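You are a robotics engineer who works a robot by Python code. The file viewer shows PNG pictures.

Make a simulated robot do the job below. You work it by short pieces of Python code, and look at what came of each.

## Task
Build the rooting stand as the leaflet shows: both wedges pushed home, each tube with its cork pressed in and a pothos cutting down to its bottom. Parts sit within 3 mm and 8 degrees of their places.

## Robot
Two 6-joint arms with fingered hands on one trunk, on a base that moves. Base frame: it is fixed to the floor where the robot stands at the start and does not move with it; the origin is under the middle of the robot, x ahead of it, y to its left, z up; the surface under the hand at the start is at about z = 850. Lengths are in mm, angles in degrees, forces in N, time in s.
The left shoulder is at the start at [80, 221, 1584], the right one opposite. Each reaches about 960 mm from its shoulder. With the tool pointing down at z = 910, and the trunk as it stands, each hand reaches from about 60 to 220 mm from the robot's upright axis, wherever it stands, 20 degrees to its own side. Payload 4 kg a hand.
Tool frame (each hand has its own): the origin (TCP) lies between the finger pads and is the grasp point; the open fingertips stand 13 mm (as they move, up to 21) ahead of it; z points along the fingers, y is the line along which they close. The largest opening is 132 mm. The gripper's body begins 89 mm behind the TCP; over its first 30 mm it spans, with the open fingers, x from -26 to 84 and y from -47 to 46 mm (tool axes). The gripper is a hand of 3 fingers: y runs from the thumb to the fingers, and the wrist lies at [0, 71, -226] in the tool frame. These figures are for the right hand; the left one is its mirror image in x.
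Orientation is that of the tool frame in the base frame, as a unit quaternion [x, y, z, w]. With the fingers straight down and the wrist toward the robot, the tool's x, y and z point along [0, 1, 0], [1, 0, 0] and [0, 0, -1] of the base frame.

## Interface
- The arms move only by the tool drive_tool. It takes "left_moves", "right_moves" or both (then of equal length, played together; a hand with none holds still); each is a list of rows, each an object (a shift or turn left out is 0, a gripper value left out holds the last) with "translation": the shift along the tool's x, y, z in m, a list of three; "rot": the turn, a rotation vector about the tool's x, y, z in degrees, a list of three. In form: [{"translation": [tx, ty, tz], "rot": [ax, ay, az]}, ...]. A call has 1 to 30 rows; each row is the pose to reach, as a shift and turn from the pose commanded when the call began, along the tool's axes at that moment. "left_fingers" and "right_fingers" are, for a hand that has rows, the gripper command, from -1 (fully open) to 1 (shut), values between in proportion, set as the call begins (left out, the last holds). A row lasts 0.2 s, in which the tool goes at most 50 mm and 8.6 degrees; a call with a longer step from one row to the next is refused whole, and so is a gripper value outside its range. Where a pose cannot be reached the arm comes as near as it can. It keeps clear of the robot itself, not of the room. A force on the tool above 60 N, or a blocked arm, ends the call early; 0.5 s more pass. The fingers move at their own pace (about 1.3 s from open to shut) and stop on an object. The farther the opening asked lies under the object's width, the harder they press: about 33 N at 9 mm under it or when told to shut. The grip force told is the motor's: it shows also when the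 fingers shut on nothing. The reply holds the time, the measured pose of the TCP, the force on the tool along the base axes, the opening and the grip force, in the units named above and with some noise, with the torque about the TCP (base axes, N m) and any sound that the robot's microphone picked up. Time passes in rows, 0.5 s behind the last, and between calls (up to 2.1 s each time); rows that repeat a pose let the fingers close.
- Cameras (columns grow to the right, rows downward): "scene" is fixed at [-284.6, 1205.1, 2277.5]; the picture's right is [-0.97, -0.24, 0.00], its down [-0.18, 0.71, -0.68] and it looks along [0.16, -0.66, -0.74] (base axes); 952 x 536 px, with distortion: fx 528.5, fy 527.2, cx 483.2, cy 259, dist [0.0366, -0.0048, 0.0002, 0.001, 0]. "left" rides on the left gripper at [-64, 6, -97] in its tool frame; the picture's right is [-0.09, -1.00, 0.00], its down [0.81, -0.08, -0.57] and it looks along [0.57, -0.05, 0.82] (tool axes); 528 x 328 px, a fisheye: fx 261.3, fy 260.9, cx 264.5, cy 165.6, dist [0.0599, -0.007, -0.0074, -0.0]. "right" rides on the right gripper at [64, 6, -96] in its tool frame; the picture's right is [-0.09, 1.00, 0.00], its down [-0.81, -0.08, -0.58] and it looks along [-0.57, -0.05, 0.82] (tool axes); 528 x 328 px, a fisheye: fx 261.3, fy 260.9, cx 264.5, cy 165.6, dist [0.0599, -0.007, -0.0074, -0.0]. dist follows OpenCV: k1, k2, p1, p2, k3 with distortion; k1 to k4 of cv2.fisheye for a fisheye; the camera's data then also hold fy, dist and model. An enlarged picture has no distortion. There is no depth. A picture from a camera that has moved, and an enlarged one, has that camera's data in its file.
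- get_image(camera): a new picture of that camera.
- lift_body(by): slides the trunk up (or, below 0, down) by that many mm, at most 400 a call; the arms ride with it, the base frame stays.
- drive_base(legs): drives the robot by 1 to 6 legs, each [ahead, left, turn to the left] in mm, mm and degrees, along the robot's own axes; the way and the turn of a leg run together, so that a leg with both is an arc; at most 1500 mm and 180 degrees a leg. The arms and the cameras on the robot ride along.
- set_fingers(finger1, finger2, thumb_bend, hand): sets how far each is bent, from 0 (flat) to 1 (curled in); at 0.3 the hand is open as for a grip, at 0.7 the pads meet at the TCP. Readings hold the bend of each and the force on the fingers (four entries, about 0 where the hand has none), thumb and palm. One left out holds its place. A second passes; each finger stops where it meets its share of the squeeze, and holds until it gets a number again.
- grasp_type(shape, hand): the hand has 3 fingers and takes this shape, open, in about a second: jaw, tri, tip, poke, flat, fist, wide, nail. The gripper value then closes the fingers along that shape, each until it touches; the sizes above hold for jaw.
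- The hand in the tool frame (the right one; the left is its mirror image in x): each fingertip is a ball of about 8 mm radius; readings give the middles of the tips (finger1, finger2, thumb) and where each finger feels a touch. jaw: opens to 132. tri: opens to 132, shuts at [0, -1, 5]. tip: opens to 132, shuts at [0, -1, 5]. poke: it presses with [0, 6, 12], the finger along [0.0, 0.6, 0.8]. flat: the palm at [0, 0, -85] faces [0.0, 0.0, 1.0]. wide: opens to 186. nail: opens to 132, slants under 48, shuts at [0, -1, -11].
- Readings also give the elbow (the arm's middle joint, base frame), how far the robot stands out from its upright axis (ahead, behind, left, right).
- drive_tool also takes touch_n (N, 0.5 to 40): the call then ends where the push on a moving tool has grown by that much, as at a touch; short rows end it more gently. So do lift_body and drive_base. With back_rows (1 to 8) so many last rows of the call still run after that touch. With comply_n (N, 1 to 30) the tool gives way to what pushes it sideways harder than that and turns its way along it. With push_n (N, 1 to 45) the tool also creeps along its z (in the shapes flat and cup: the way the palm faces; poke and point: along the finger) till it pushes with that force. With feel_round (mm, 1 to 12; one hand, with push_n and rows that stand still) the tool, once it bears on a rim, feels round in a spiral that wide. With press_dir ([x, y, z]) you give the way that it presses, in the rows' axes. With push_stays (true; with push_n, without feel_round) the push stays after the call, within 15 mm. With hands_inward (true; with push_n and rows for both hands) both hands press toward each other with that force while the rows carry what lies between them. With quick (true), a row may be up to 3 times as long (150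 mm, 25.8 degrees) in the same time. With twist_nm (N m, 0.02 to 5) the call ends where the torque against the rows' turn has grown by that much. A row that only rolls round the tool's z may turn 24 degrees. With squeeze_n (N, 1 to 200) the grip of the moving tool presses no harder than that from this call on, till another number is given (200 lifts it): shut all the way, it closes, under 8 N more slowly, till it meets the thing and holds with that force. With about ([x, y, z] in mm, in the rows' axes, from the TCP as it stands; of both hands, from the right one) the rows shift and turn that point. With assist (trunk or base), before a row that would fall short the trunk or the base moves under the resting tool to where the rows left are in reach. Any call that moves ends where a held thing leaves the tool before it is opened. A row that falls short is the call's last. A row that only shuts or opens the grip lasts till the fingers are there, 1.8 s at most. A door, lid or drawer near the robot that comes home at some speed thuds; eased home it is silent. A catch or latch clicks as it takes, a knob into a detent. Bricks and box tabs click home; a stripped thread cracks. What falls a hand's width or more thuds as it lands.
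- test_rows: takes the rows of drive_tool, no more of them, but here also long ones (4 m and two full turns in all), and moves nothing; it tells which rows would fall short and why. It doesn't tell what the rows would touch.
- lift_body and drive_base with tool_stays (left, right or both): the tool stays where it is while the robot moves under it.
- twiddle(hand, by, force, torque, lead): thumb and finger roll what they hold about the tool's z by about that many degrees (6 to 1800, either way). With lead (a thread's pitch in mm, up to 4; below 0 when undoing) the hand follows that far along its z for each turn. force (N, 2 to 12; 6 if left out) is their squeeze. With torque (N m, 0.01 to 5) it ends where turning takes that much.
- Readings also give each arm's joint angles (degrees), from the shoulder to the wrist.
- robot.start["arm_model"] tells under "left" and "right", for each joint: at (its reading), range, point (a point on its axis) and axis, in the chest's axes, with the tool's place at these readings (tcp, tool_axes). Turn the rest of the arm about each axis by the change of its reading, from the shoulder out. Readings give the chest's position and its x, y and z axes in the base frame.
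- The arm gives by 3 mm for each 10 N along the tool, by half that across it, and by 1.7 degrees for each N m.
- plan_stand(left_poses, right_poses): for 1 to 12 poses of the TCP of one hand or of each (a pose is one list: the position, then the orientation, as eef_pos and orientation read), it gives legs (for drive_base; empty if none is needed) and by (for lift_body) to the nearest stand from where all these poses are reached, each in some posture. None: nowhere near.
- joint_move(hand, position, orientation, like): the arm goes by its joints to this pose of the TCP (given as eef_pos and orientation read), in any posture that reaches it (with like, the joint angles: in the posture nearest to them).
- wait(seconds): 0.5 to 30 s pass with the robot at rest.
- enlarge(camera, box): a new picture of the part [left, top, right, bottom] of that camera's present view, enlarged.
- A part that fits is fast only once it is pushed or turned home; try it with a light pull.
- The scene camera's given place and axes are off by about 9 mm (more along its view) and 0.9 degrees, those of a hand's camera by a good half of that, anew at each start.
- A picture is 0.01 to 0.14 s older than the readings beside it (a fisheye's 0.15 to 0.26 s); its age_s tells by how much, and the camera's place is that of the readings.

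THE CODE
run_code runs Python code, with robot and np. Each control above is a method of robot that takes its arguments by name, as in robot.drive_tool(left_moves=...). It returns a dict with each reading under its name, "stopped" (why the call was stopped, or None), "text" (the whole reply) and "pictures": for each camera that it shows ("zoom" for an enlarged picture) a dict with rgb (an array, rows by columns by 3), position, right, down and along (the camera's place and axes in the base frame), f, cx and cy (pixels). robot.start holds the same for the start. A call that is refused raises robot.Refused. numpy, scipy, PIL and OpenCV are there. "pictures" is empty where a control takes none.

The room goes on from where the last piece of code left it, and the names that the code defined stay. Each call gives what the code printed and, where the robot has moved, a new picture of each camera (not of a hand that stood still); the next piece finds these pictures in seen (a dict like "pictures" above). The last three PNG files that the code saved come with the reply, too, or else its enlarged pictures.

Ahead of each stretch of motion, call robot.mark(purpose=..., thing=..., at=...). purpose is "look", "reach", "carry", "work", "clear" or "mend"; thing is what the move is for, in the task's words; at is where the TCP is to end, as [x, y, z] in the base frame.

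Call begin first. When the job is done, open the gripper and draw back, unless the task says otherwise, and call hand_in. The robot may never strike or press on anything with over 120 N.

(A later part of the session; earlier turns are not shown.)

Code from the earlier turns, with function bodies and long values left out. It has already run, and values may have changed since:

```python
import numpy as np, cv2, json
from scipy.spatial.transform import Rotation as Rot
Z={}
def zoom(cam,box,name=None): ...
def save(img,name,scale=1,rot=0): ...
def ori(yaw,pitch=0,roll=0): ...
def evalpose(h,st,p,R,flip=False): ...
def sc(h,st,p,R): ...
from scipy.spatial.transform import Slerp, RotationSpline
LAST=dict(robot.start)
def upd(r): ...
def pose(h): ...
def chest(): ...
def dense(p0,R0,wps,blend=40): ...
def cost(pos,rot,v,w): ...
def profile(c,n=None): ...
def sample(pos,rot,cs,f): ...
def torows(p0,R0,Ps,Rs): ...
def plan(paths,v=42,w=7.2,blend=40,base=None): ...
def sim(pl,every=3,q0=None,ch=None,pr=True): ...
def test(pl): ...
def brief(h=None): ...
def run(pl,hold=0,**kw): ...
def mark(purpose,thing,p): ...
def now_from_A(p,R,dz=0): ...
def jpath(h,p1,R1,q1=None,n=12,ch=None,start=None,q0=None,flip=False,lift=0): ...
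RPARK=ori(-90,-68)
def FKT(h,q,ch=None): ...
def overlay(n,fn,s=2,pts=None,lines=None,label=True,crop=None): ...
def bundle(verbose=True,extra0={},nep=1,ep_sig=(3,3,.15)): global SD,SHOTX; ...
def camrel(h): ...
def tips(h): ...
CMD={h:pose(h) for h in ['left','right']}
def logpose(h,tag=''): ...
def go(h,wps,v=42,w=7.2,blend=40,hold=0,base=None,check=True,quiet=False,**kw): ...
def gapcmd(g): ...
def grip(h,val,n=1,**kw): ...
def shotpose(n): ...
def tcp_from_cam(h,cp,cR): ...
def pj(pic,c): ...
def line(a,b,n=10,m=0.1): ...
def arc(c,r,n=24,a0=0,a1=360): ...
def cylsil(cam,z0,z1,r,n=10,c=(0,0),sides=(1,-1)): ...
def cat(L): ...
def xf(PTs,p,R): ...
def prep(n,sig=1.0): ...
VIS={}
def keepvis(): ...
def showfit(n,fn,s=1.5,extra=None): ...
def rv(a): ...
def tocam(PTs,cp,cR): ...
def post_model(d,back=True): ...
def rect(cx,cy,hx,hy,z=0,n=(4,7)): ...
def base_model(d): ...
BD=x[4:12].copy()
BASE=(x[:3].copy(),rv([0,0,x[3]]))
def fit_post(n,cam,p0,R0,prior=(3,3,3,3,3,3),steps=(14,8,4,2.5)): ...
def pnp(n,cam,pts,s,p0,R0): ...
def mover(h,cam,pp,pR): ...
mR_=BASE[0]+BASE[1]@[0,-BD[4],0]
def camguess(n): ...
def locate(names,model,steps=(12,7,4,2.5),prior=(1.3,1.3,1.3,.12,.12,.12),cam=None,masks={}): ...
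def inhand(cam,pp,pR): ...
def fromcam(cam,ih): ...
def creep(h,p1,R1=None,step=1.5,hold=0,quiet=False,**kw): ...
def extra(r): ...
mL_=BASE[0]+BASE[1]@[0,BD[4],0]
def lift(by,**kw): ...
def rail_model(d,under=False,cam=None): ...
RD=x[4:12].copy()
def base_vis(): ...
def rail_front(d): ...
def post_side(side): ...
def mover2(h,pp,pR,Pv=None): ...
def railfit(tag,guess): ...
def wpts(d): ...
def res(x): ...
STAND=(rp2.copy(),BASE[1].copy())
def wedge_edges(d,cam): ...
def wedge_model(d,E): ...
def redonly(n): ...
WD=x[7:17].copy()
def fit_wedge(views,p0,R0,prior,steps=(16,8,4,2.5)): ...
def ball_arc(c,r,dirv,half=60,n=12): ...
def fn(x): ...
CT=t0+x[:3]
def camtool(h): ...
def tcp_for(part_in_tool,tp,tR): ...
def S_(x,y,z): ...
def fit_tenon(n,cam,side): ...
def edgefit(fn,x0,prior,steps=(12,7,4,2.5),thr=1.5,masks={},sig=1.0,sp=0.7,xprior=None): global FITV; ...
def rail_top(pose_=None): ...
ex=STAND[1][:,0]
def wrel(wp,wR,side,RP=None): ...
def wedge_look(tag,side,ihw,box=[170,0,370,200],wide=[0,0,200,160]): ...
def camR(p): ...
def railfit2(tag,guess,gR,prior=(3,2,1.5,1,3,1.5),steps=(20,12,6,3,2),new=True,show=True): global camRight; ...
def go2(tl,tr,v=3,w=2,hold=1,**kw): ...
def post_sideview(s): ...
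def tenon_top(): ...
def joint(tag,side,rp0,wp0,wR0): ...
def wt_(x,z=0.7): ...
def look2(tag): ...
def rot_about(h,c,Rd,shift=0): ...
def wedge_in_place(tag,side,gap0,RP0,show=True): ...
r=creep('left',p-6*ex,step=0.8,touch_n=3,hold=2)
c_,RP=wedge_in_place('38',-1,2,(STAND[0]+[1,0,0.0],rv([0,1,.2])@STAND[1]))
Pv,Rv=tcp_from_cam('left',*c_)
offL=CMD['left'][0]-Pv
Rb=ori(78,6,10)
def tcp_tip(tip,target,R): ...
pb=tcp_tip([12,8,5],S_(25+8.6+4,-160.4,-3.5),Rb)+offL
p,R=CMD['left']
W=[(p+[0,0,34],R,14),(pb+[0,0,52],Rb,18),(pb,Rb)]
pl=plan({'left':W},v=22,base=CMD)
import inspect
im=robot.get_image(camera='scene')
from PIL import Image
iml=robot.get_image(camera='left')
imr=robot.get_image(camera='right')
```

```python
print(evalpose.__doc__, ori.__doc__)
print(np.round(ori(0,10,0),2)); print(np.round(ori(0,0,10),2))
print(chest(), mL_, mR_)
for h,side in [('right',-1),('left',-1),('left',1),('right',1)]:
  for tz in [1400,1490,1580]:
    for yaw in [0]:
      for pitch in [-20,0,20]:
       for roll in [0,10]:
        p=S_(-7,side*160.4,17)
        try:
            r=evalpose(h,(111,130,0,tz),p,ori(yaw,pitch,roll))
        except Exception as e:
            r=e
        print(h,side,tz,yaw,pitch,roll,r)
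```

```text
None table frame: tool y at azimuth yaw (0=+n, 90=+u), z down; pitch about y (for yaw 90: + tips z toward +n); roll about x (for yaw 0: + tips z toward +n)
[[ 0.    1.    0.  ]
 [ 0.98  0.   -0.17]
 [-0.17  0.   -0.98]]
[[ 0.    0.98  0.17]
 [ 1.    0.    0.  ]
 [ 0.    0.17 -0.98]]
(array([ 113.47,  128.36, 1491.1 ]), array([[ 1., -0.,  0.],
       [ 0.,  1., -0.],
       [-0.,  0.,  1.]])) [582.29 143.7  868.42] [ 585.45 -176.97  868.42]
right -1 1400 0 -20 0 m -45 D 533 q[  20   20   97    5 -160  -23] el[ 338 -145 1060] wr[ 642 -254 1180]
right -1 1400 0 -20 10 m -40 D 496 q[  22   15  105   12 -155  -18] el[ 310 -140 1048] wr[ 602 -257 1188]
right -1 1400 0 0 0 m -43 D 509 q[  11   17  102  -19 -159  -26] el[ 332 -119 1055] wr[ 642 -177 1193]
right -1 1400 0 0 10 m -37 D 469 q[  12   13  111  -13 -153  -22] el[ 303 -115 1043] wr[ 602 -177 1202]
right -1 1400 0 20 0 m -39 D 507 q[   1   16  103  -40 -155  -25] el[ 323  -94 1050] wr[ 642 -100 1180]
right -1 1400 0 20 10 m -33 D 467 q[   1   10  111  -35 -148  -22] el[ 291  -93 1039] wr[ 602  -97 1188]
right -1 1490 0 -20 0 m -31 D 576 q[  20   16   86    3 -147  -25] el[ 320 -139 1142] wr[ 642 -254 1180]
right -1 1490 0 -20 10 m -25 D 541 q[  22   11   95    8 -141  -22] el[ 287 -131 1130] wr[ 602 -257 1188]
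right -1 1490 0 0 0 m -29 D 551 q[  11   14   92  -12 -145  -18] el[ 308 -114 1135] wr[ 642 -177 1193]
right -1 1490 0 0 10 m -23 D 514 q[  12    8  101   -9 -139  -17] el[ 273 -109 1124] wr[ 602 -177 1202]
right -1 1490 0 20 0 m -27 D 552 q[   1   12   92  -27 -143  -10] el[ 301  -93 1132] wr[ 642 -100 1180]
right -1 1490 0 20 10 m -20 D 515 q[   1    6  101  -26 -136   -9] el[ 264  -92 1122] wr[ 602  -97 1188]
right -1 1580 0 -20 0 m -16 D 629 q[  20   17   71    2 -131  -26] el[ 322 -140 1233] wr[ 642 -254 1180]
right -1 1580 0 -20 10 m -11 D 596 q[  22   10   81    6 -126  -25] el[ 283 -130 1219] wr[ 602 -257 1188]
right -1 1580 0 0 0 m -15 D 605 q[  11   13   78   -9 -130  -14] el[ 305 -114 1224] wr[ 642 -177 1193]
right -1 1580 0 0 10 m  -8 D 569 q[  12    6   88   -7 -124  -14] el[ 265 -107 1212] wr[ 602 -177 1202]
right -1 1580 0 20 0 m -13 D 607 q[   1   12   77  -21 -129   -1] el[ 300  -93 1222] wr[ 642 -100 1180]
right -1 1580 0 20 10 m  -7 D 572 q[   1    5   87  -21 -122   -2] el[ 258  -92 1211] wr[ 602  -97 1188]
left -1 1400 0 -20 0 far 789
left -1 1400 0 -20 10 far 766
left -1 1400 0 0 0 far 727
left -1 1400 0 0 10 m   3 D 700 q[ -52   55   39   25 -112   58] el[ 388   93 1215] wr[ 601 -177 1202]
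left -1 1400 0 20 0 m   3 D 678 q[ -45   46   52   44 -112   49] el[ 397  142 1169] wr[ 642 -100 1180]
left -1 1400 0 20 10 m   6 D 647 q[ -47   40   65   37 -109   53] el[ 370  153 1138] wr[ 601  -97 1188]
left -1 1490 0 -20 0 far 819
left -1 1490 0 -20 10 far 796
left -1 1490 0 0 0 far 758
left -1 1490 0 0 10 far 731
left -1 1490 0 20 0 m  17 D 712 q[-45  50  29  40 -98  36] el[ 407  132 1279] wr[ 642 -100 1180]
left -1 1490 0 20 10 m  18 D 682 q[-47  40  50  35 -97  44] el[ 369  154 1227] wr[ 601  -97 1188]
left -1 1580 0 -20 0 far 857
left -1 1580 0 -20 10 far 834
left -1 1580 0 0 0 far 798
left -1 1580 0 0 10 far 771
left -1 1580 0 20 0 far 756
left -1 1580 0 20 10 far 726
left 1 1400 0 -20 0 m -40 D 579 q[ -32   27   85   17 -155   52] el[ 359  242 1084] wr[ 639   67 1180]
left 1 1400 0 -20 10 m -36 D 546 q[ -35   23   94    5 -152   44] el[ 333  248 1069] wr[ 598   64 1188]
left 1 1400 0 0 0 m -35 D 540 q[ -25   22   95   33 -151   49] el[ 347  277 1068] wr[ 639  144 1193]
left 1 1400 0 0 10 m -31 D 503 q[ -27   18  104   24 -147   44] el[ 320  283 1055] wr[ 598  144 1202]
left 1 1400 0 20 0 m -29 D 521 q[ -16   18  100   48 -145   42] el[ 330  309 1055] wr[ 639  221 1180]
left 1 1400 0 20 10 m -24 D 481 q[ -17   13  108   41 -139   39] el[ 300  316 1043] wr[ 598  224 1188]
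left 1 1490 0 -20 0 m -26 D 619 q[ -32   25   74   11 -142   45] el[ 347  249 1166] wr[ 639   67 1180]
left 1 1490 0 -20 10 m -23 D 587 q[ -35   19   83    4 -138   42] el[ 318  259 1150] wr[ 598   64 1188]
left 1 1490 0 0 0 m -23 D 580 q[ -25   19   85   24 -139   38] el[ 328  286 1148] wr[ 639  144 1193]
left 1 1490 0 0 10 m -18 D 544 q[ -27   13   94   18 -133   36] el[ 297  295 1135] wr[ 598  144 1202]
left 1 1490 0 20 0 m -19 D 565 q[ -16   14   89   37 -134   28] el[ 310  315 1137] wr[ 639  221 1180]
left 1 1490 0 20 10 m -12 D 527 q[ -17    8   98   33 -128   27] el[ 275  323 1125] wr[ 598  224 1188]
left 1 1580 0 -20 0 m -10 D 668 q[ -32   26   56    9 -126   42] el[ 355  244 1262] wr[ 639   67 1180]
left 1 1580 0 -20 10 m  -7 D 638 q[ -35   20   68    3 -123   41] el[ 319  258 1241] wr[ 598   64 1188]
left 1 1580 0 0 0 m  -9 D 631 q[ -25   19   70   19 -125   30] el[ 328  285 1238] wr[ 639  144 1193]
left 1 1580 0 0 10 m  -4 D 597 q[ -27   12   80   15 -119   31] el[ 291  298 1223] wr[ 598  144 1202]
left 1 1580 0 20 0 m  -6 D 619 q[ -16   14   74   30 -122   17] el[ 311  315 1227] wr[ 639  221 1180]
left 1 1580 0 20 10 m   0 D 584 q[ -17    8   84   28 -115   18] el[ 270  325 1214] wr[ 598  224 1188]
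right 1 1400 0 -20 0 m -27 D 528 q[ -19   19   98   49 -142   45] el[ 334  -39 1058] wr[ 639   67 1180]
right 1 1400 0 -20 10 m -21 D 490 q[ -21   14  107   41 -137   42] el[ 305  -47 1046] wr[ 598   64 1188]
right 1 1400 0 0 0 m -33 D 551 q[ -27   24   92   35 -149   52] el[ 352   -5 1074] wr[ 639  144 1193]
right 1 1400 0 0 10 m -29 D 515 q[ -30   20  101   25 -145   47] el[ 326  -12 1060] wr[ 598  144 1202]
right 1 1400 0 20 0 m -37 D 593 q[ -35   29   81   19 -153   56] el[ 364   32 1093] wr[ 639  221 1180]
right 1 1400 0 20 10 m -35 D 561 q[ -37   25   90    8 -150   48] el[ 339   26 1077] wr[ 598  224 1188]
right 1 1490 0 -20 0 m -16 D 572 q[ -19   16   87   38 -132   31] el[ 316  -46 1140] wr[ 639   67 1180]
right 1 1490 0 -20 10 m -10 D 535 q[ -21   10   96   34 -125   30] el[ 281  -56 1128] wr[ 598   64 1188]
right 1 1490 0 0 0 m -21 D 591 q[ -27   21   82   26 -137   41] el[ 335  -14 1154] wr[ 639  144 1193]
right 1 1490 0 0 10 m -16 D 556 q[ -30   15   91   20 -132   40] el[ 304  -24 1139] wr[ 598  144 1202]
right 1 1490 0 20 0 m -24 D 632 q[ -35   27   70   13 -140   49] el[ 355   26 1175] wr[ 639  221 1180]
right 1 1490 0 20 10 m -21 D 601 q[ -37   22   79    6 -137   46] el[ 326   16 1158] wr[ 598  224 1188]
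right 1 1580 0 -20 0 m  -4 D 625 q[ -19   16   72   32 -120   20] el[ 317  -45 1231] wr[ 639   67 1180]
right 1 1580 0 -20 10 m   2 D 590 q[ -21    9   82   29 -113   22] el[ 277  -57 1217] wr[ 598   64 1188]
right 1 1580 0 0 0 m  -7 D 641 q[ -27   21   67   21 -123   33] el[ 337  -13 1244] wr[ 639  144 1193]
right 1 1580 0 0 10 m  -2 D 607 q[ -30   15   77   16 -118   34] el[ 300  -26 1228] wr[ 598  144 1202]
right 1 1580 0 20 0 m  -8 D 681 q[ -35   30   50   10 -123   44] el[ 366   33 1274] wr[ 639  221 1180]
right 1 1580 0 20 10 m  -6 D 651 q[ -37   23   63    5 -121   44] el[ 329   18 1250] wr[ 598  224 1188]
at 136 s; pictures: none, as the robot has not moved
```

```python
import types
fs={k:v for k,v in globals().items() if isinstance(v,types.FunctionType) and v.__module__ in (None,'__main__',go.__module__)}
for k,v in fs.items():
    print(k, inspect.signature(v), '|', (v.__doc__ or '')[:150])
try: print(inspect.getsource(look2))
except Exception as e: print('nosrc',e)
print(WD, RD, BD)
print(CMD['left'], CMD['right'])
print(list(Z.keys())[-12:])
Z['Rw20']=zoom('right',[240,235,380,328]); save(Z['Rw20']['rgb'],'a.png')
```

```text
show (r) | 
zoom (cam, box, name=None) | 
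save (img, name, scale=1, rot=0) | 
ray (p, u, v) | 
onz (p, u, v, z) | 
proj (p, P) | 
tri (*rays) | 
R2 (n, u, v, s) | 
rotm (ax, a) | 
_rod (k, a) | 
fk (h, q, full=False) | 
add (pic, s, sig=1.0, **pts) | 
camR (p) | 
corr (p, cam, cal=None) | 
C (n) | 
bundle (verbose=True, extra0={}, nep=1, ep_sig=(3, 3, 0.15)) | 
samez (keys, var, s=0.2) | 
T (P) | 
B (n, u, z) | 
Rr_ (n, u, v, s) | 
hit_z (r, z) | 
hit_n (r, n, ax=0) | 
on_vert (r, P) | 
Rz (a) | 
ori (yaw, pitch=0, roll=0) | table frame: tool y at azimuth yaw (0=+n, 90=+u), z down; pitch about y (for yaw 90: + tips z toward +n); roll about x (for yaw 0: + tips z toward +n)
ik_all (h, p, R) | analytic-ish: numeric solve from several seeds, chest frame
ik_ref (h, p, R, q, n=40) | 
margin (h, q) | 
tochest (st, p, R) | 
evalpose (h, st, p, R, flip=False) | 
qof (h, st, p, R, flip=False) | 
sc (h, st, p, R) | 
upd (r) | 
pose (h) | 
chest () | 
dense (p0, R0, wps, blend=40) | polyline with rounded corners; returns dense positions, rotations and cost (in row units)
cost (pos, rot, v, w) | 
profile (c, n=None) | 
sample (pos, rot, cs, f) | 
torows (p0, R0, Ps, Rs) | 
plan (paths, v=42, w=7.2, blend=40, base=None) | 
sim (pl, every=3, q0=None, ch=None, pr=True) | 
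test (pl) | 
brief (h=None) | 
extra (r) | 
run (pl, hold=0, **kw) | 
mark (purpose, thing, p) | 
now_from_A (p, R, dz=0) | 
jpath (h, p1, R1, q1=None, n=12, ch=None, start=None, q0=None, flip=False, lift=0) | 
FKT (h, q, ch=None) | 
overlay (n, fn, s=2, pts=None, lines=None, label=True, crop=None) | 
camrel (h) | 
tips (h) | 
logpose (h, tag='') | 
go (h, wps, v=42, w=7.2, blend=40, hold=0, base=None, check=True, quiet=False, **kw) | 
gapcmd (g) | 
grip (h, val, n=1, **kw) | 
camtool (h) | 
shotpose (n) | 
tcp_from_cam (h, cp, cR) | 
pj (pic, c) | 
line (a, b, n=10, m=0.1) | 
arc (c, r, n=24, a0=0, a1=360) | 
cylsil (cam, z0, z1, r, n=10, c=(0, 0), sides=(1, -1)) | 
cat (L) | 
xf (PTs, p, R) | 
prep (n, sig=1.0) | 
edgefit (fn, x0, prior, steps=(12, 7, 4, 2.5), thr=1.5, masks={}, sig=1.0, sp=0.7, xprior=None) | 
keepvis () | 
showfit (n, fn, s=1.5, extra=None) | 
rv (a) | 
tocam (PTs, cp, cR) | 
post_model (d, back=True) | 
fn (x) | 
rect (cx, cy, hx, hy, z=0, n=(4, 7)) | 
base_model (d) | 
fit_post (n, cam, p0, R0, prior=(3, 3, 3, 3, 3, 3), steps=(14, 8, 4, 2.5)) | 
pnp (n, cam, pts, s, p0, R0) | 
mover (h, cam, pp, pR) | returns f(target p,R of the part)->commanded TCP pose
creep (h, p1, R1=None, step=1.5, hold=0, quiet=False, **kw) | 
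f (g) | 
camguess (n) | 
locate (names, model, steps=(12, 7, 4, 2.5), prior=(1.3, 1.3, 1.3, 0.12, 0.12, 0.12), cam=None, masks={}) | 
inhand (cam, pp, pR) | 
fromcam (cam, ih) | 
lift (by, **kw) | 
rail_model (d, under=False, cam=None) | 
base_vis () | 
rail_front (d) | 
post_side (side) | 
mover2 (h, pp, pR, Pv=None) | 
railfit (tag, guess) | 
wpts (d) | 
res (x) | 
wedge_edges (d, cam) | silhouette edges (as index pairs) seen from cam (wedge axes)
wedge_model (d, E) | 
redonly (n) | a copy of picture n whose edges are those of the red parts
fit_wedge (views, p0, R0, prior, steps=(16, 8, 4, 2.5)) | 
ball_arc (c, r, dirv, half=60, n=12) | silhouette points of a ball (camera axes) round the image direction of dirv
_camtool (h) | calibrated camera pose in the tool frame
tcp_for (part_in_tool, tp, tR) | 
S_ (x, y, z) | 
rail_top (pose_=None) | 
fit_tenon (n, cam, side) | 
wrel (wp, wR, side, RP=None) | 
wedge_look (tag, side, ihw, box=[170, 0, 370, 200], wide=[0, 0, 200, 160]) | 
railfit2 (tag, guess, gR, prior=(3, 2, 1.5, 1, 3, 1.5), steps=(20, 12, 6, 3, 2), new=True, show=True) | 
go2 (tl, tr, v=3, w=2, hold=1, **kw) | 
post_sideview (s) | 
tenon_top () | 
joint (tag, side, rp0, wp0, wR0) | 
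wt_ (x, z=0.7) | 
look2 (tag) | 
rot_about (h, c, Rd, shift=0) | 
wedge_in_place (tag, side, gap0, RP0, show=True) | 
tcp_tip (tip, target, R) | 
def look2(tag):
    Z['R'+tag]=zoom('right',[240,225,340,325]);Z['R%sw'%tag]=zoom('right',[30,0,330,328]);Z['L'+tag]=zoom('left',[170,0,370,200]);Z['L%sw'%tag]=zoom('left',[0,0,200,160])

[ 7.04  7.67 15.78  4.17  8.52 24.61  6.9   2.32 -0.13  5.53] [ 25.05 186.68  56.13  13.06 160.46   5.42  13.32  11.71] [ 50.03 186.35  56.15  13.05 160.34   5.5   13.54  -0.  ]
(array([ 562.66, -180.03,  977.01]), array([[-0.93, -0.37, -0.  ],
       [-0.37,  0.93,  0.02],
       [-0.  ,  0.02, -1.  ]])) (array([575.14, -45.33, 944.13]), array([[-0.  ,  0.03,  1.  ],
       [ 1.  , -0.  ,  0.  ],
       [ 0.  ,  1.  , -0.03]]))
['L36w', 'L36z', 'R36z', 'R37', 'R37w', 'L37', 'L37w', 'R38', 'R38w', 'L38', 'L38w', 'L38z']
at 136 s; pictures: a.png
```

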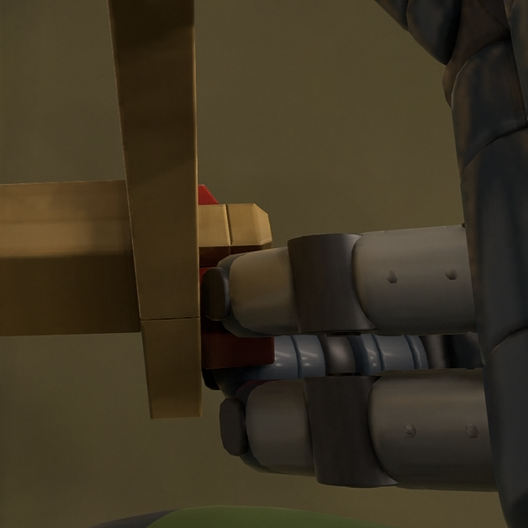

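```python
print(LAST['left_fingertips'],CT,camtool('left'),camtool('right'))
```

```text
[[-11.7, 13.6, 5.9], [12.4, 6.1, 4.0], [0.7, -13.2, 4.2]] [ -71.05    2.1  -105.28] (array([ -71.05,    2.1 , -105.28]), array([[-0.1 ,  0.81,  0.58],
       [-1.  , -0.08, -0.06],
       [-0.01, -0.58,  0.81]])) (array([ 62.5 ,  -1.19, -98.2 ]), array([[-0.09, -0.81, -0.58],
       [ 1.  , -0.08, -0.04],
       [-0.01, -0.58,  0.82]]))
at 136 s; pictures: none, as the robot has not moved
```

```python
p=S_(-7,-160.4,13.5+9+3)
for st in [(113,128),(113,90),(113,60),(113,20),(90,60)]:
  for tz in [1410,1440,1470,1490,1530]:
    for (yaw,pitch,roll) in [(3,5,4)]:
        print(st,tz,yaw,pitch,roll,evalpose('left',st+(0,tz),p,ori(yaw,pitch,roll)))
for tz in [1400,1490,1580]:
  for pitch in [45,60]:
    for roll in [-10,0]:
        print('side',tz,pitch,roll,evalpose('left',(113,128,0,tz),S_(3,-165,8),ori(0,pitch,roll)))
p=S_(-7,160.4,13.5+9+3)
for st in [(113,220),(113,260),(113,300),(113,350),(80,220),(40,128)]:
  for tz in [1490,1540,1585]:
        print('Lpost',st,tz,evalpose('left',st+(0,tz),p,ori(3,5,4)))
print(np.round(ori(0,10,0),2))
```

```text
(113, 128) 1410 3 5 4 m   3 D 697 q[ -49   53   42   33 -112   58] el[ 399  105 1215] wr[ 625 -154 1205]
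(113, 128) 1440 3 5 4 m   8 D 706 q[ -49   54   35   32 -107   55] el[ 401  103 1250] wr[ 625 -154 1205]
(113, 128) 1470 3 5 4 m  15 D 717 q[ -49   57   24   31 -100   51] el[ 407   96 1298] wr[ 625 -154 1205]
(113, 128) 1490 3 5 4 far 725
(113, 128) 1530 3 5 4 far 741
(113, 90) 1410 3 5 4 m  -3 D 670 q[ -47   46   55   34 -118   60] el[ 390   96 1176] wr[ 625 -154 1205]
(113, 90) 1440 3 5 4 m   0 D 680 q[ -47   45   51   33 -114   57] el[ 389   97 1205] wr[ 625 -154 1205]
(113, 90) 1470 3 5 4 m   5 D 691 q[ -47   46   45   32 -110   54] el[ 390   95 1237] wr[ 625 -154 1205]
(113, 90) 1490 3 5 4 m   8 D 699 q[ -47   46   40   31 -107   52] el[ 392   93 1261] wr[ 625 -154 1205]
(113, 90) 1530 3 5 4 m  17 D 716 q[-47  51  25  30 -97  46] el[ 403   81 1324] wr[ 625 -154 1205]
(113, 60) 1410 3 5 4 m  -7 D 650 q[ -45   41   63   35 -122   61] el[ 383   86 1154] wr[ 625 -154 1205]
(113, 60) 1440 3 5 4 m  -3 D 660 q[ -45   41   60   34 -119   58] el[ 381   88 1181] wr[ 625 -154 1205]
(113, 60) 1470 3 5 4 m   0 D 671 q[ -45   40   55   32 -115   55] el[ 381   89 1210] wr[ 625 -154 1205]
(113, 60) 1490 3 5 4 m   3 D 679 q[ -45   41   51   32 -112   53] el[ 381   88 1231] wr[ 625 -154 1205]
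(113, 60) 1530 3 5 4 m  10 D 697 q[ -45   42   42   30 -105   49] el[ 386   83 1279] wr[ 625 -154 1205]
(113, 20) 1410 3 5 4 m -12 D 624 q[ -42   36   72   36 -127   61] el[ 375   71 1131] wr[ 625 -154 1205]
(113, 20) 1440 3 5 4 m  -8 D 634 q[ -42   35   69   34 -124   58] el[ 372   74 1157] wr[ 625 -154 1205]
(113, 20) 1470 3 5 4 m  -4 D 646 q[ -42   35   65   33 -120   55] el[ 370   76 1185] wr[ 625 -154 1205]
(113, 20) 1490 3 5 4 m  -1 D 654 q[ -42   35   62   32 -117   53] el[ 369   77 1204] wr[ 625 -154 1205]
(113, 20) 1530 3 5 4 m   4 D 673 q[ -42   35   54   30 -111   49] el[ 371   75 1246] wr[ 625 -154 1205]
(90, 60) 1410 3 5 4 m  -5 D 665 q[ -43   45   57   34 -121   58] el[ 376   81 1171] wr[ 625 -154 1205]
(90, 60) 1440 3 5 4 m  -2 D 675 q[ -43   44   53   32 -117   55] el[ 375   82 1199] wr[ 625 -154 1205]
(90, 60) 1470 3 5 4 m   2 D 686 q[ -43   44   48   31 -113   52] el[ 375   82 1230] wr[ 625 -154 1205]
(90, 60) 1490 3 5 4 m   5 D 694 q[ -43   45   43   30 -109   50] el[ 377   80 1253] wr[ 625 -154 1205]
(90, 60) 1530 3 5 4 m  14 D 712 q[ -43   48   30   29 -101   45] el[ 386   71 1310] wr[ 625 -154 1205]
side 1400 45 -10 m   6 D 696 q[ -37   45   42   60 -108   24] el[ 419  172 1162] wr[ 690  -33 1107]
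side 1400 45 0 m  12 D 658 q[ -39   36   60   58 -103   32] el[ 383  193 1119] wr[ 652  -22 1118]
side 1400 60 -10 m   9 D 698 q[ -35   41   41   68 -106   10] el[ 415  191 1145] wr[ 690    0 1064]
side 1400 60 0 m  16 D 660 q[-36  32  59  68 -98  18] el[ 374  214 1102] wr[ 652   14 1071]
side 1490 45 -10 far 738
side 1490 45 0 m  22 D 701 q[-39  39  39  56 -93  17] el[ 396  182 1225] wr[ 652  -22 1118]
side 1490 60 -10 far 746
side 1490 60 0 m  24 D 709 q[-36  38  32  66 -90  -1] el[ 400  195 1220] wr[ 652   14 1071]
side 1580 45 -10 far 789
side 1580 45 0 far 753
side 1580 60 -10 far 801
side 1580 60 0 far 766
Lpost (113, 220) 1490 m -13 D 587 q[ -32   21   83   31 -129   48] el[ 334  349 1156] wr[ 621  167 1205]
Lpost (113, 220) 1540 m  -6 D 613 q[ -32   21   76   28 -122   43] el[ 331  350 1204] wr[ 622  167 1205]
Lpost (113, 220) 1585 m   0 D 639 q[ -32   21   67   26 -115   39] el[ 333  349 1250] wr[ 622  167 1205]
Lpost (113, 260) 1490 m -10 D 607 q[ -36   25   77   32 -125   51] el[ 344  367 1167] wr[ 621  167 1205]
Lpost (113, 260) 1540 m  -3 D 632 q[ -36   25   70   29 -118   46] el[ 343  368 1216] wr[ 622  167 1205]
Lpost (113, 260) 1585 m   3 D 657 q[ -36   26   61   27 -111   42] el[ 347  365 1264] wr[ 622  167 1205]
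Lpost (113, 300) 1490 m  -6 D 628 q[ -39   29   71   32 -122   52] el[ 355  384 1182] wr[ 621  167 1205]
Lpost (113, 300) 1540 m   0 D 653 q[ -39   29   62   30 -114   48] el[ 356  384 1233] wr[ 622  167 1205]
Lpost (113, 300) 1585 m   8 D 677 q[ -39   31   52   28 -107   43] el[ 362  378 1283] wr[ 622  167 1205]
Lpost (113, 350) 1490 m  -1 D 658 q[ -43   35   60   32 -116   53] el[ 370  401 1208] wr[ 621  167 1205]
Lpost (113, 350) 1540 m   6 D 681 q[ -43   36   50   30 -108   48] el[ 373  398 1262] wr[ 622  167 1205]
Lpost (113, 350) 1585 m  15 D 704 q[-43  40  37  29 -99  43] el[ 384  387 1322] wr[ 622  167 1205]
Lpost (80, 220) 1490 m -12 D 612 q[ -30   26   76   29 -128   44] el[ 326  340 1171] wr[ 621  167 1205]
Lpost (80, 220) 1540 m  -5 D 637 q[ -30   26   68   26 -120   40] el[ 325  341 1220] wr[ 622  167 1205]
Lpost (80, 220) 1585 m   1 D 662 q[ -30   27   59   25 -113   36] el[ 330  338 1268] wr[ 622  167 1205]
Lpost (40, 128) 1490 m -17 D 610 q[ -20   26   77   23 -132   32] el[ 299  282 1169] wr[ 622  167 1205]
Lpost (40, 128) 1540 m  -9 D 635 q[ -20   25   69   21 -125   28] el[ 298  283 1218] wr[ 622  167 1205]
Lpost (40, 128) 1585 m  -2 D 659 q[ -20   26   60   19 -117   25] el[ 303  281 1266] wr[ 622  167 1205]
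[[ 0.    1.    0.  ]
 [ 0.98  0.   -0.17]
 [-0.17  0.   -0.98]]
at 136 s; pictures: none, as the robot has not moved
```

```python
Z['L40']=zoom('left',[170,0,370,200]);Z['L40w']=zoom('left',[0,0,200,160])
c,ra=wedge_in_place('40',-1,2.7,STAND)
Pv,Rv=tcp_from_cam('left',*c);print('true tcp',Pv,Rv[:,1],Rv[:,2],'read',pose('left')[0])
Rs_=ori(0.6,50,-5);print(np.round(Rs_,3))
# thumb tip at gap ~44: tool (0,-30,11); fingers (+-12,31,12) / (-12,12,6)
Ps_=tcp_tip((0,-30,11),S_(-28,-160.4,12),Rs_);print('tcp',Ps_)
for nm,t in [('thumb',(0,-30,11)),('f2',(12,31,12)),('f1',(-12,12,6))]: print(nm,STAND[1].T@(Ps_+Rs_@np.array(t)-S_(0,-160.4,0)))
for tz in [1490,1470,1450,1430]: print(tz,evalpose('left',(113,128,0,tz),Ps_,Rs_),evalpose('left',(113,128,0,tz),Ps_-Rs_[:,2]*30,Rs_))
for tz in [1580,1490,1450,1400]:
    print('Lpost',tz,evalpose('left',(113,128,0,tz),Ps_+[0,320.8,0],Rs_),evalpose('left',(113,128,0,tz),Ps_+[0,320.8,0],ori(0,62,-3)))
    print('Lpost R',tz,evalpose('right',(113,128,0,tz),Ps_+[0,320.8,0],ori(0.6,-50,-5)))
    print('Rpost R',tz,evalpose('right',(113,128,0,tz),Ps_,ori(0.6,50,-5)))
```

```text
n=413/1368 in=330 med=0.38 cam [ 1.07 -0.39  0.91 -0.18 -0.02 -0.15] rail [586.93 -16.33 951.1 ] [-0.06  0.34 -0.92] gap 3.94 [-0.31 -0.24 -2.12  0.94  0.17 -5.46]
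true tcp [ 563.79 -178.99  969.57] [-0.36  0.93  0.03] [-0.01  0.02 -1.  ] read [ 562.1  -179.13  971.3 ]
[[-0.01  1.   -0.08]
 [ 0.64 -0.06 -0.76]
 [-0.77 -0.06 -0.64]]
tcp [ 588.81 -170.47  967.95]
thumb [-28.   0.  12.]
f2 [32.68  2.91 -1.25]
f1 [14.28 -6.68 22.04]
1490 m  18 D 708 q[-36  41  34  60 -97  10] el[ 410  187 1233] wr[ 669   -2 1108] m  12 D 688 q[ -34   36   47   60 -102   16] el[ 395  208 1209] wr[ 672   21 1128]
1470 m  15 D 697 q[-36  39  41  60 -99  15] el[ 401  193 1203] wr[ 669   -2 1108] m  10 D 678 q[ -34   35   52   61 -104   19] el[ 390  211 1185] wr[ 672   21 1128]
1450 m  13 D 687 q[ -36   37   47   61 -102   19] el[ 396  196 1177] wr[ 669   -2 1109] m   8 D 668 q[ -34   34   56   62 -106   23] el[ 388  213 1162] wr[ 672   21 1128]
1430 m  11 D 677 q[ -36   37   52   62 -104   22] el[ 393  199 1153] wr[ 669   -2 1109] m   7 D 658 q[ -34   34   60   63 -108   26] el[ 387  214 1141] wr[ 672   21 1128]
Lpost 1580 m  -5 D 675 q[  -4   20   53   43 -121  -12] el[ 353  338 1242] wr[ 669  319 1108] m  -3 D 696 q[   0   23   42   47 -118  -25] el[ 369  347 1251] wr[ 663  346 1072]
Lpost R 1580 m  -1 D 681 q[  -9   22   50   46 -117   -9] el[ 362  -66 1248] wr[ 673  -16 1108]
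Rpost R 1580 m -13 D 681 q[ -11   22   51  -31 -128   25] el[ 360  -61 1247] wr[ 669   -2 1109]
Lpost 1490 m -17 D 616 q[  -4   16   75   53 -132    5] el[ 327  340 1141] wr[ 669  319 1109] m -15 D 634 q[   0   16   69   58 -130   -6] el[ 326  348 1140] wr[ 663  346 1072]
Lpost R 1490 m -13 D 622 q[  -9   17   73   55 -128    7] el[ 335  -70 1145] wr[ 673  -16 1108]
Rpost R 1490 m -27 D 622 q[ -11   17   73  -42 -143   10] el[ 333  -66 1144] wr[ 669   -2 1108]
Lpost 1450 m -21 D 592 q[  -4   16   82   59 -136   12] el[ 326  340 1100] wr[ 669  319 1108] m -18 D 608 q[   0   15   77   64 -134    3] el[ 320  348 1098] wr[ 663  346 1072]
Lpost R 1450 m -17 D 599 q[  -9   17   80   60 -132   15] el[ 333  -70 1104] wr[ 673  -16 1108]
Rpost R 1450 m -32 D 598 q[ -11   17   80  -49 -147    2] el[ 331  -66 1103] wr[ 669   -2 1108]
Lpost 1400 m -24 D 564 q[  -4   16   89   67 -140   23] el[ 330  340 1052] wr[ 669  319 1109] m -21 D 578 q[   0   15   85   72 -137   14] el[ 320  348 1048] wr[ 663  346 1072]
Lpost R 1400 m -20 D 572 q[  -9   18   87   67 -136   25] el[ 337  -70 1055] wr[ 673  -16 1108]
Rpost R 1400 m -37 D 571 q[ -11   18   87  -61 -152  -11] el[ 335  -65 1055] wr[ 669   -2 1108]
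at 136 s; pictures: a.png
```

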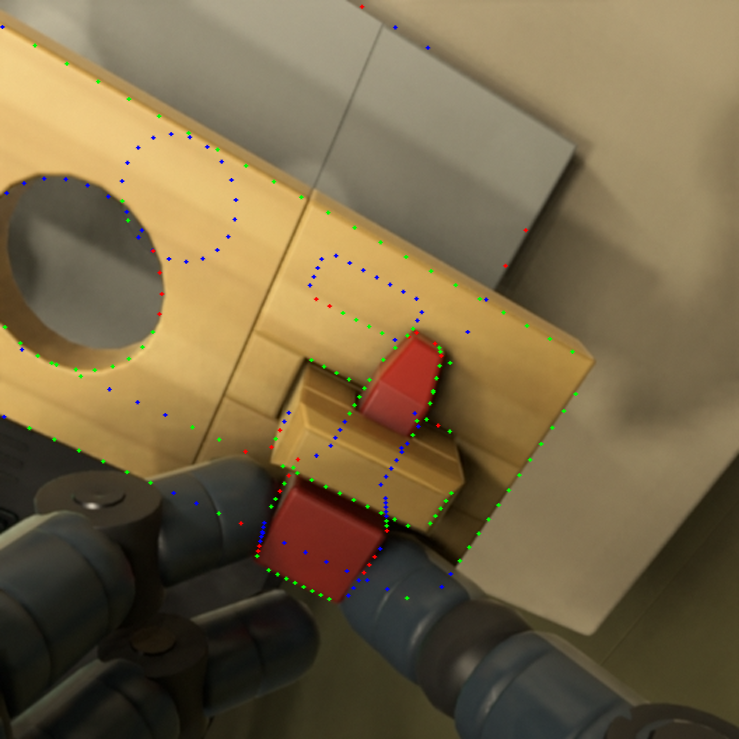

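```python
CMD['left']=(Pv.copy(),pose('left')[1]); CMD['right']=(pose('right')[0],CMD['right'][1])
Rs_=ori(0.6,48,-6);Ps_=tcp_tip((0,-30,11),S_(-28,-160.4,11.3),Rs_)
for nm,t in [('thumb',(0,-30,11)),('f2',(12,31,12)),('f1',(-12,12,6))]: print(nm,STAND[1].T@(Ps_+Rs_@np.array(t)-S_(0,-160.4,0)))
pre=Ps_-Rs_[:,2]*22
pL,RL=CMD['left'];pR_,RR_=CMD['right']
mid=Slerp([0,1],Rot.from_matrix([RL,Rs_]))
WL=[(pL+[0,4,32],mid(0.06).as_matrix(),14),(pre+[0,6,16],mid(0.8).as_matrix(),30),(pre,Rs_)]
PARK=np.array([462,-20,985.])
WR=[(pR_+[-50,0,2],RR_,25),(PARK,RPARK)]
pl=plan({'left':WL,'right':WR},base=CMD);sim(pl,3);test(pl)
```

```text
thumb [-28.    0.   11.3]
f2 [32.56  2.59 -2.55]
f1 [14.3  -7.57 20.61]
l 0 [ 564 -177  982] q [-53  33  65  13 -60 159] m13 e0.0 dq3 el [ 331  161 1199] wr [ 539 -113 1208]
l 3 [ 569 -170 1001] q [-50  28  74  27 -63 135] m36 e0.0 dq8 el [ 322  189 1179] wr [ 542  -74 1215]
l 6 [ 575 -164 1000] q [-46  25  76  42 -66 108] m48 e0.0 dq9 el [ 321  211 1168] wr [ 559  -36 1198]
l 9 [ 581 -158  999] q [-42  25  74  55 -75  82] m40 e0.0 dq8 el [ 330  223 1166] wr [ 587   -5 1180]
l 12 [ 588 -152  998] q [-38  27  67  62 -87  58] m28 e0.0 dq7 el [ 350  224 1176] wr [ 623   15 1162]
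l 15 [ 591 -151  991] q [-35  34  53  62 -97  33] m17 e0.0 dq8 el [ 383  212 1201] wr [ 661   17 1142]
l 18 [ 591 -155  982] q [ -35   41   37   59 -101   13] m14 e0.0 dq2 el [ 414  193 1235] wr [ 683    7 1127]
left rows 19 min margin 13.0 max step 9.5
r 0 [568 -43 947] q [-17 -30 106 -25 -31  34] m35 e0.0 dq1 el [  38 -139 1148] wr [ 345  -44 1026]
r 3 [522 -40 954] q [-21 -37 111 -19 -30  42] m28 e0.0 dq6 el [   5 -164 1169] wr [ 302  -48 1040]
r 6 [509 -36 960] q [-19 -40 115   2 -27  36] m26 e0.0 dq7 el [ -10 -162 1178] wr [ 293  -56 1054]
r 9 [496 -32 967] q [-16 -42 117  27 -26  26] m23 e0.0 dq8 el [ -26 -153 1187] wr [ 283  -66 1064]
r 12 [483 -27 974] q [-11 -44 119  53 -29  15] m21 e0.0 dq8 el [ -42 -137 1195] wr [ 273  -76 1069]
r 15 [470 -23 981] q [ -5 -46 120  74 -34   8] m19 e0.0 dq6 el [ -55 -115 1203] wr [ 261  -86 1071]
r 18 [462 -20 985] q [ -1 -47 120  85 -39   7] m18 e0.0 dq1 el [ -62  -98 1209] wr [ 253  -91 1069]
right rows 19 min margin 18.6 max step 8.8
every row is in reach
left fingertips at the last pose, as now bent (base frame): [[558.0, -285.0, 988.0], [554.0, -266.0, 972.0], [534.0, -269.0, 982.0]]
right fingertips at the last pose, as now bent (base frame): [[455.0, -126.0, 995.0], [446.0, -124.0, 972.0], [454.0, -102.0, 984.0]]
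at 136 s; pictures: scene
```

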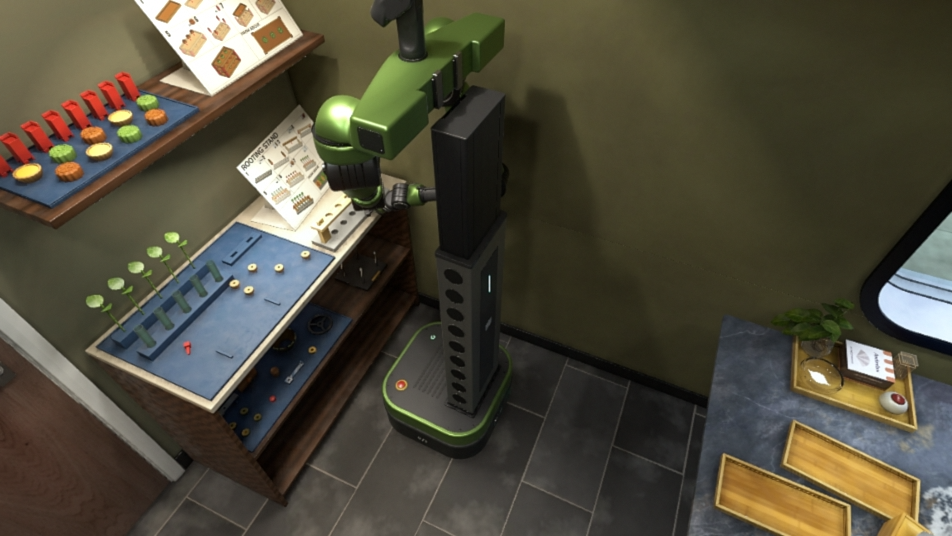

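```python
mark('reach','right wedge (to squeeze it home)',pre)
def rows2(paths,**kw):
    """explicit rows: paths {h:[(p,R),...]}"""
    pl={h:(CMD[h][0],CMD[h][1],np.array([w[0] for w in W]),np.array([w[1] for w in W])) for h,W in paths.items()}
    r=run(pl,**kw)
    for h in pl: CMD[h]=(pl[h][2][-1],pl[h][3][-1]) if not r['stopped'] else (pose(h)[0],CMD[h][1])
    return r
r=rows2({'left':[(pL+[-0.5,0,1],RL),(pL+[-1.5,0,8],RL)],'right':[(pR_,RR_),(pR_+[-4,0,0],RR_)]},left_fingers=gapcmd(21),right_fingers=gapcmd(34));brief()
if not r['stopped'] and LAST['left_finger_gap']>17 and LAST['right_finger_gap']>20:
    r=go2(WL,WR,v=42,w=7.2,hold=2,left_fingers=gapcmd(64))
    print(LAST['left_fingertips'],LAST['left_shape'])
```

```text
left t137.2 p [ 562.43 -179.78  978.9 ] y [-0.36  0.93  0.03] z [-0.01  0.03 -1.  ] F [ 0.67  0.24 -0.6 ] gap 20.5 gf 0.0 q [-53.7  33.7  64.2  10.6 -60.8 162.9]
right t137.2 p [578.2  -43.98 946.5 ] y [0.03 0.   1.  ] z [ 1.   -0.   -0.03] F [ 0.45  0.29 -0.1 ] gap 33.4 gf 0.0 q [-16.8 -29.7 105.5 -24.9 -31.2  33. ]
left t141.8 p [ 590.38 -154.96  983.5 ] y [ 0.99 -0.07 -0.07] z [-0.1  -0.74 -0.66] F [ 0.1   1.04 -1.  ] gap 62.9 gf 0.0 q [ -35.    39.1   41.3   59.  -101.5   15.3]
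right t141.8 p [462.75 -19.32 985.1 ] y [ 0. -1.  0.] z [ 0.93 -0.   -0.37] F [ 0.33 -0.14 -0.3 ] gap 35.0 gf 0.1 q [ -1.8 -48.  119.9  86.  -38.3   5.8]
[[-12.1, 39.8, 5.6], [11.8, 40.0, 6.3], [-0.6, -39.8, 3.9]] tip
at 142 s; pictures: scene, right, left
```

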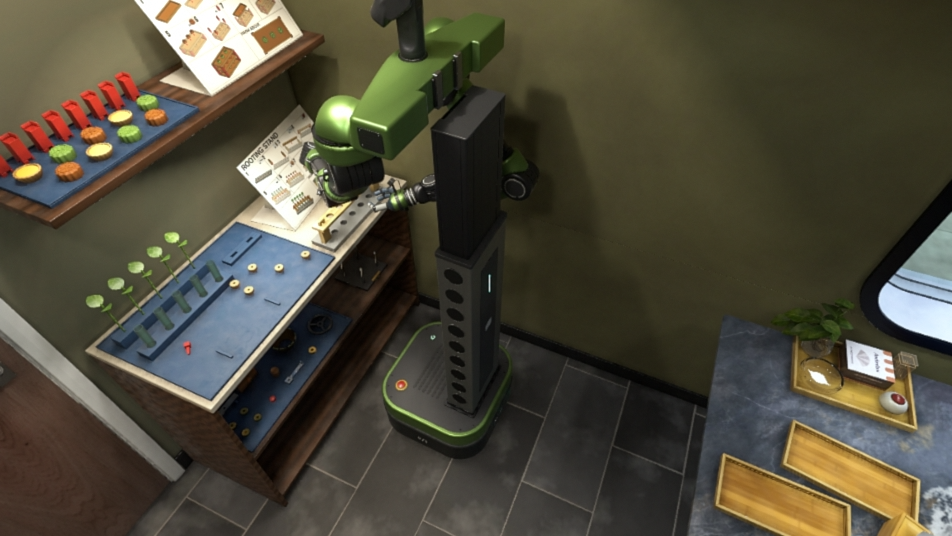

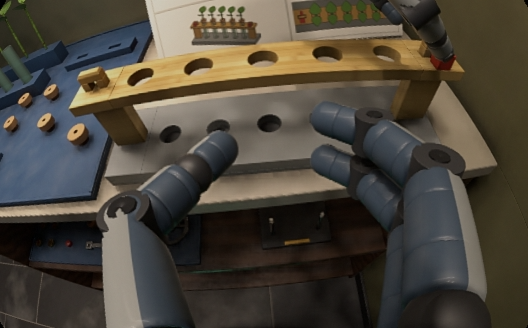

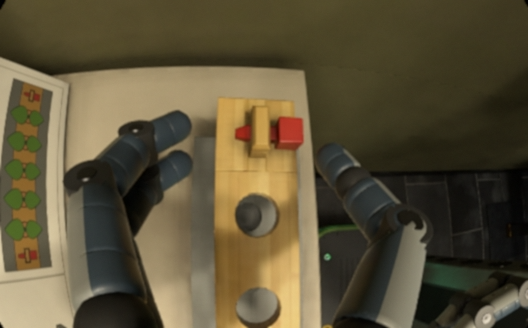

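```python
Z['L41']=zoom('left',[200,70,330,200]);Z['L41w']=zoom('left',[130,50,400,328])
def place_fit(names,side,gap0,RP0,off=(0,0,0),camp=(3,3,3,.3,.3,.3),show=True,base=True):
    cL=camguess(names[0]);cL=(cL[0]+np.array(off,float),cL[1]);bm=xf(base_model(BD),*BASE)
    w0=np.array([-12.04-gap0,side*160.4,0]);E=wedge_edges(WD,RP0[1].T@(cL[0]-RP0[0])-w0)
    tt=cat([line((-5,-13,15.2),(-5,13,15.2),10),line((5,-13,15.2),(5,13,15.2),10),line((5,13.1,15.2),(-5,13.1,15.2),5,.2),line((-5,-13.1,15.2),(5,-13.1,15.2),5,.2)])
    def parts(x):
        ra=(RP0[0]+x[6:9],rv(x[9:12])@RP0[1]);return (cL[0]+x[:3],rv(x[3:6])@cL[1]),ra,(ra[0]+ra[1]@(w0+[x[12],x[13],0]),ra[1]@rv([0,0,x[14]])),(ra[0]+ra[1]@[x[15],side*160.4+x[16],0],ra[1]@rv([0,x[17],0]))
    def fn(x):
        c,ra,we,te=parts(x);m=cat(([bm] if base else [])+[rail_top(ra),xf(wedge_model(WD,E),*we),xf(tt,*te)]);return {n:tocam(m,*c) for n in names}
    x,sd,info=edgefit(fn,np.zeros(18),list(camp)+[.3,.3,.2,.1,.3,.1,3,.5,2,.4,.4,1],steps=(24,16,10,6,3,2));keepvis()
    c,ra,we,te=parts(x);print(info,'cam',x[:6],'gap %.2f'%(gap0-x[12]+x[15]),x[12:])
    if show: showfit(names[0],'a.png',1.4);showfit(names[1],'b.png',1.4)
    VIS.clear();return c,ra
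rp=railfit2('41',STAND[0],STAND[1],show=False)
c,ra=place_fit(['L41','L41w'],-1,3.9,rp,base=False)
Pv,Rv=tcp_from_cam('left',*c);print('true tcp',Pv,Rv[:,1],Rv[:,2],'read',pose('left')[0],'cmd',CMD['left'][0])
Z['R41z']=zoom('right',[390,0,490,100]);save(Z['R41z'],'c.png')
```

```text
cam [-1.96 -2.25  0.4   0.06 -0.12 -0.22] [0.29 0.5  0.36 0.07 0.08 0.07] n=200/540 in=167 med=0.19
rail [585.05 -16.29 950.35] [0.09 0.23 0.1 ] n=356/870 in=342 med=0.18
n=359/894 in=318 med=0.37 cam [ 1.2   3.18  0.11 -0.23  0.21 -0.  ] gap 6.38 [-2.22  0.54 -1.11  0.26 -0.57  0.95]
true tcp [ 592.33 -154.39  980.65] [ 1.   -0.06 -0.07] [-0.09 -0.74 -0.66] read [ 590.38 -154.96  983.5 ] cmd [ 591.09 -154.77  981.75]
at 142 s; pictures: a.png, b.png, c.png
```

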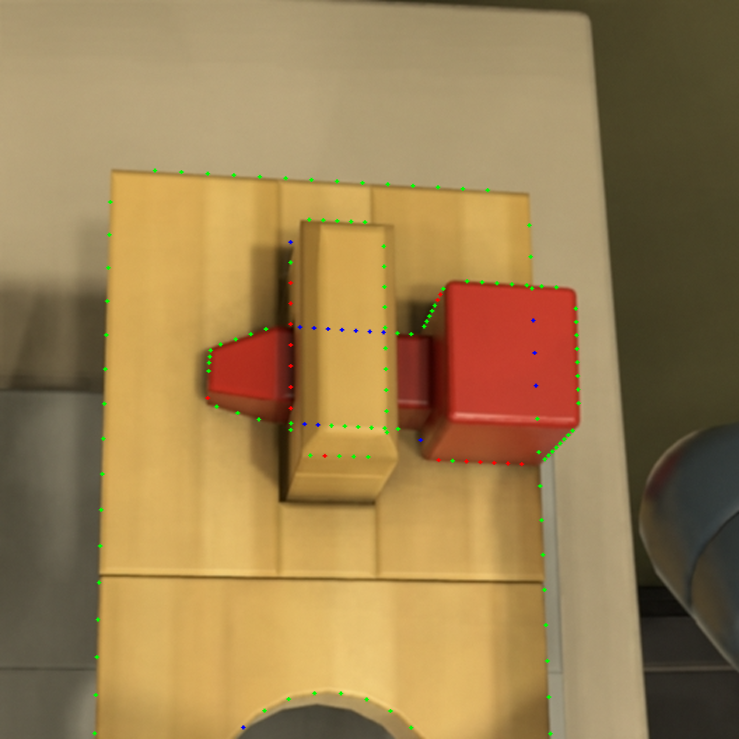

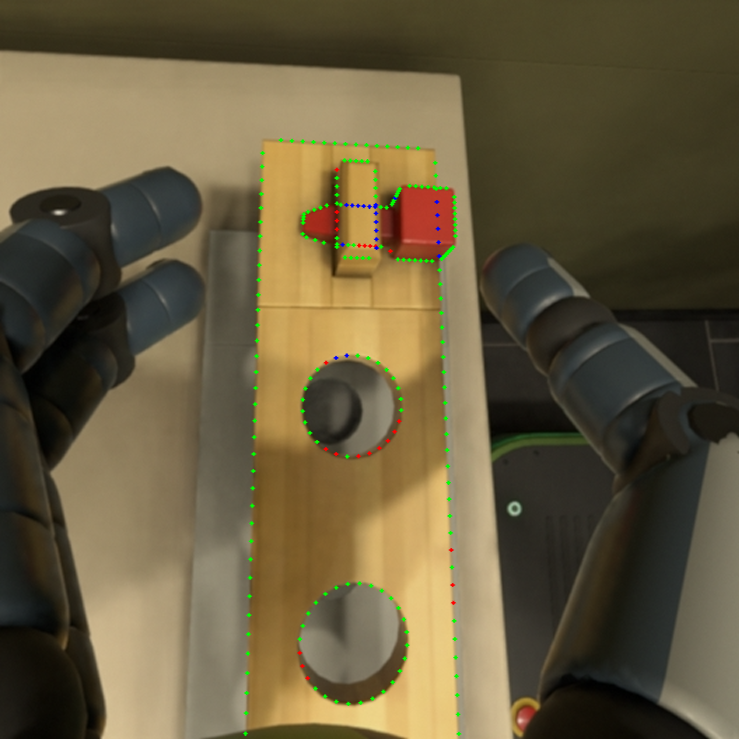

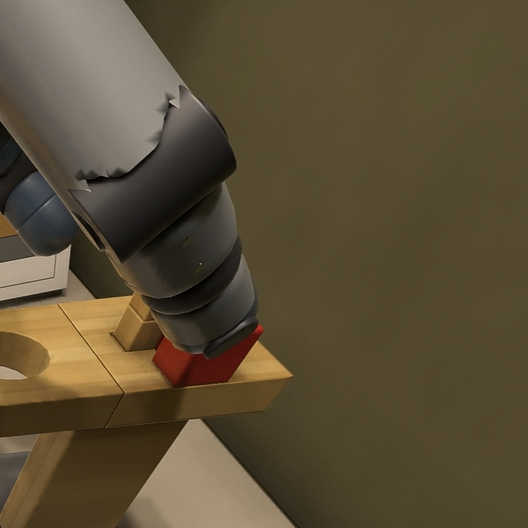

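```python
def RS(rp,x,y,z): return rp[0]+rp[1]@np.array([x,y,z],float)
tgt=tcp_tip((-0.5,-30,4),RS(rp,-28.4,-160.2,11.2),Rv)
for nm,t in [('thumb',(-.5,-30,4)),('f2',(12,31,6)),('f1',(-12,12,5.5)),('thumb open',(-.5,-40,4)),('f2 open',(12,40,6))]: print(nm,rp[1].T@(tgt+Rv@np.array(t)-RS(rp,0,-160.4,0)))
p1=CMD['left'][0]+(tgt-Pv);print(p1-CMD['left'][0],evalpose('left',(113,128,0,chest()[0][2]),p1,CMD['left'][1]))
mark('reach','right wedge (to squeeze it home)',tgt)
r=go('left',[(p1,CMD['left'][1])],v=8,hold=2)
Z['L42']=zoom('left',[200,90,330,220]);Z['L42w']=zoom('left',[130,50,400,328])
c,ra=place_fit(['L42','L42w'],-1,6.2,rp,off=(1.2,3.2,0),base=False,show=False)
Pv,Rv=tcp_from_cam('left',*c)
for nm,t in zip(['f1','f2','th'],LAST['left_fingertips']): print(nm,rp[1].T@(Pv+Rv@np.array(t)-RS(rp,0,-160.4,0)))
Z['R42z']=zoom('right',[400,20,480,100]);save(Z['R42z'],'c.png');save(Z['L42w'],'a.png',1.4)
```

```text
thumb [-28.4   0.2  11.2]
f2 [32.08  2.45 -3.56]
f1 [ 13.24 -11.68  16.  ]
thumb open [-38.35   0.95  11.87]
f2 open [41.04  1.78 -4.16]
[ -3.53 -21.01 -19.1 ] m  19 D 716 q[-37  46  25  58 -95   8] el[ 423  172 1257] wr[ 672  -14 1108]
left t143.5 p [ 586.43 -176.88  964.8 ] y [ 1.   -0.06 -0.07] z [-0.09 -0.74 -0.66] F [-0.29  0.45 -0.3 ] gap 62.9 gf 0.1 q [-36.9  45.5  25.9  58.4 -95.2   8.5]
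   read-cmd [-1.13 -1.1   2.15] [-0.19 -0.04  0.23] camrel [-63.05   4.6  -96.11]
n=291/894 in=260 med=0.32 cam [ 0.22 -1.99  1.13  0.34  0.07  0.05] gap 6.54 [-0.08  0.31 -0.61  0.26 -0.69  0.5 ]
f1 [ 40.55 -14.22  14.81]
f2 [40.73  1.23 -3.43]
th [-38.47   0.63  12.49]
at 144 s; pictures: scene, left, c.png, a.png
```

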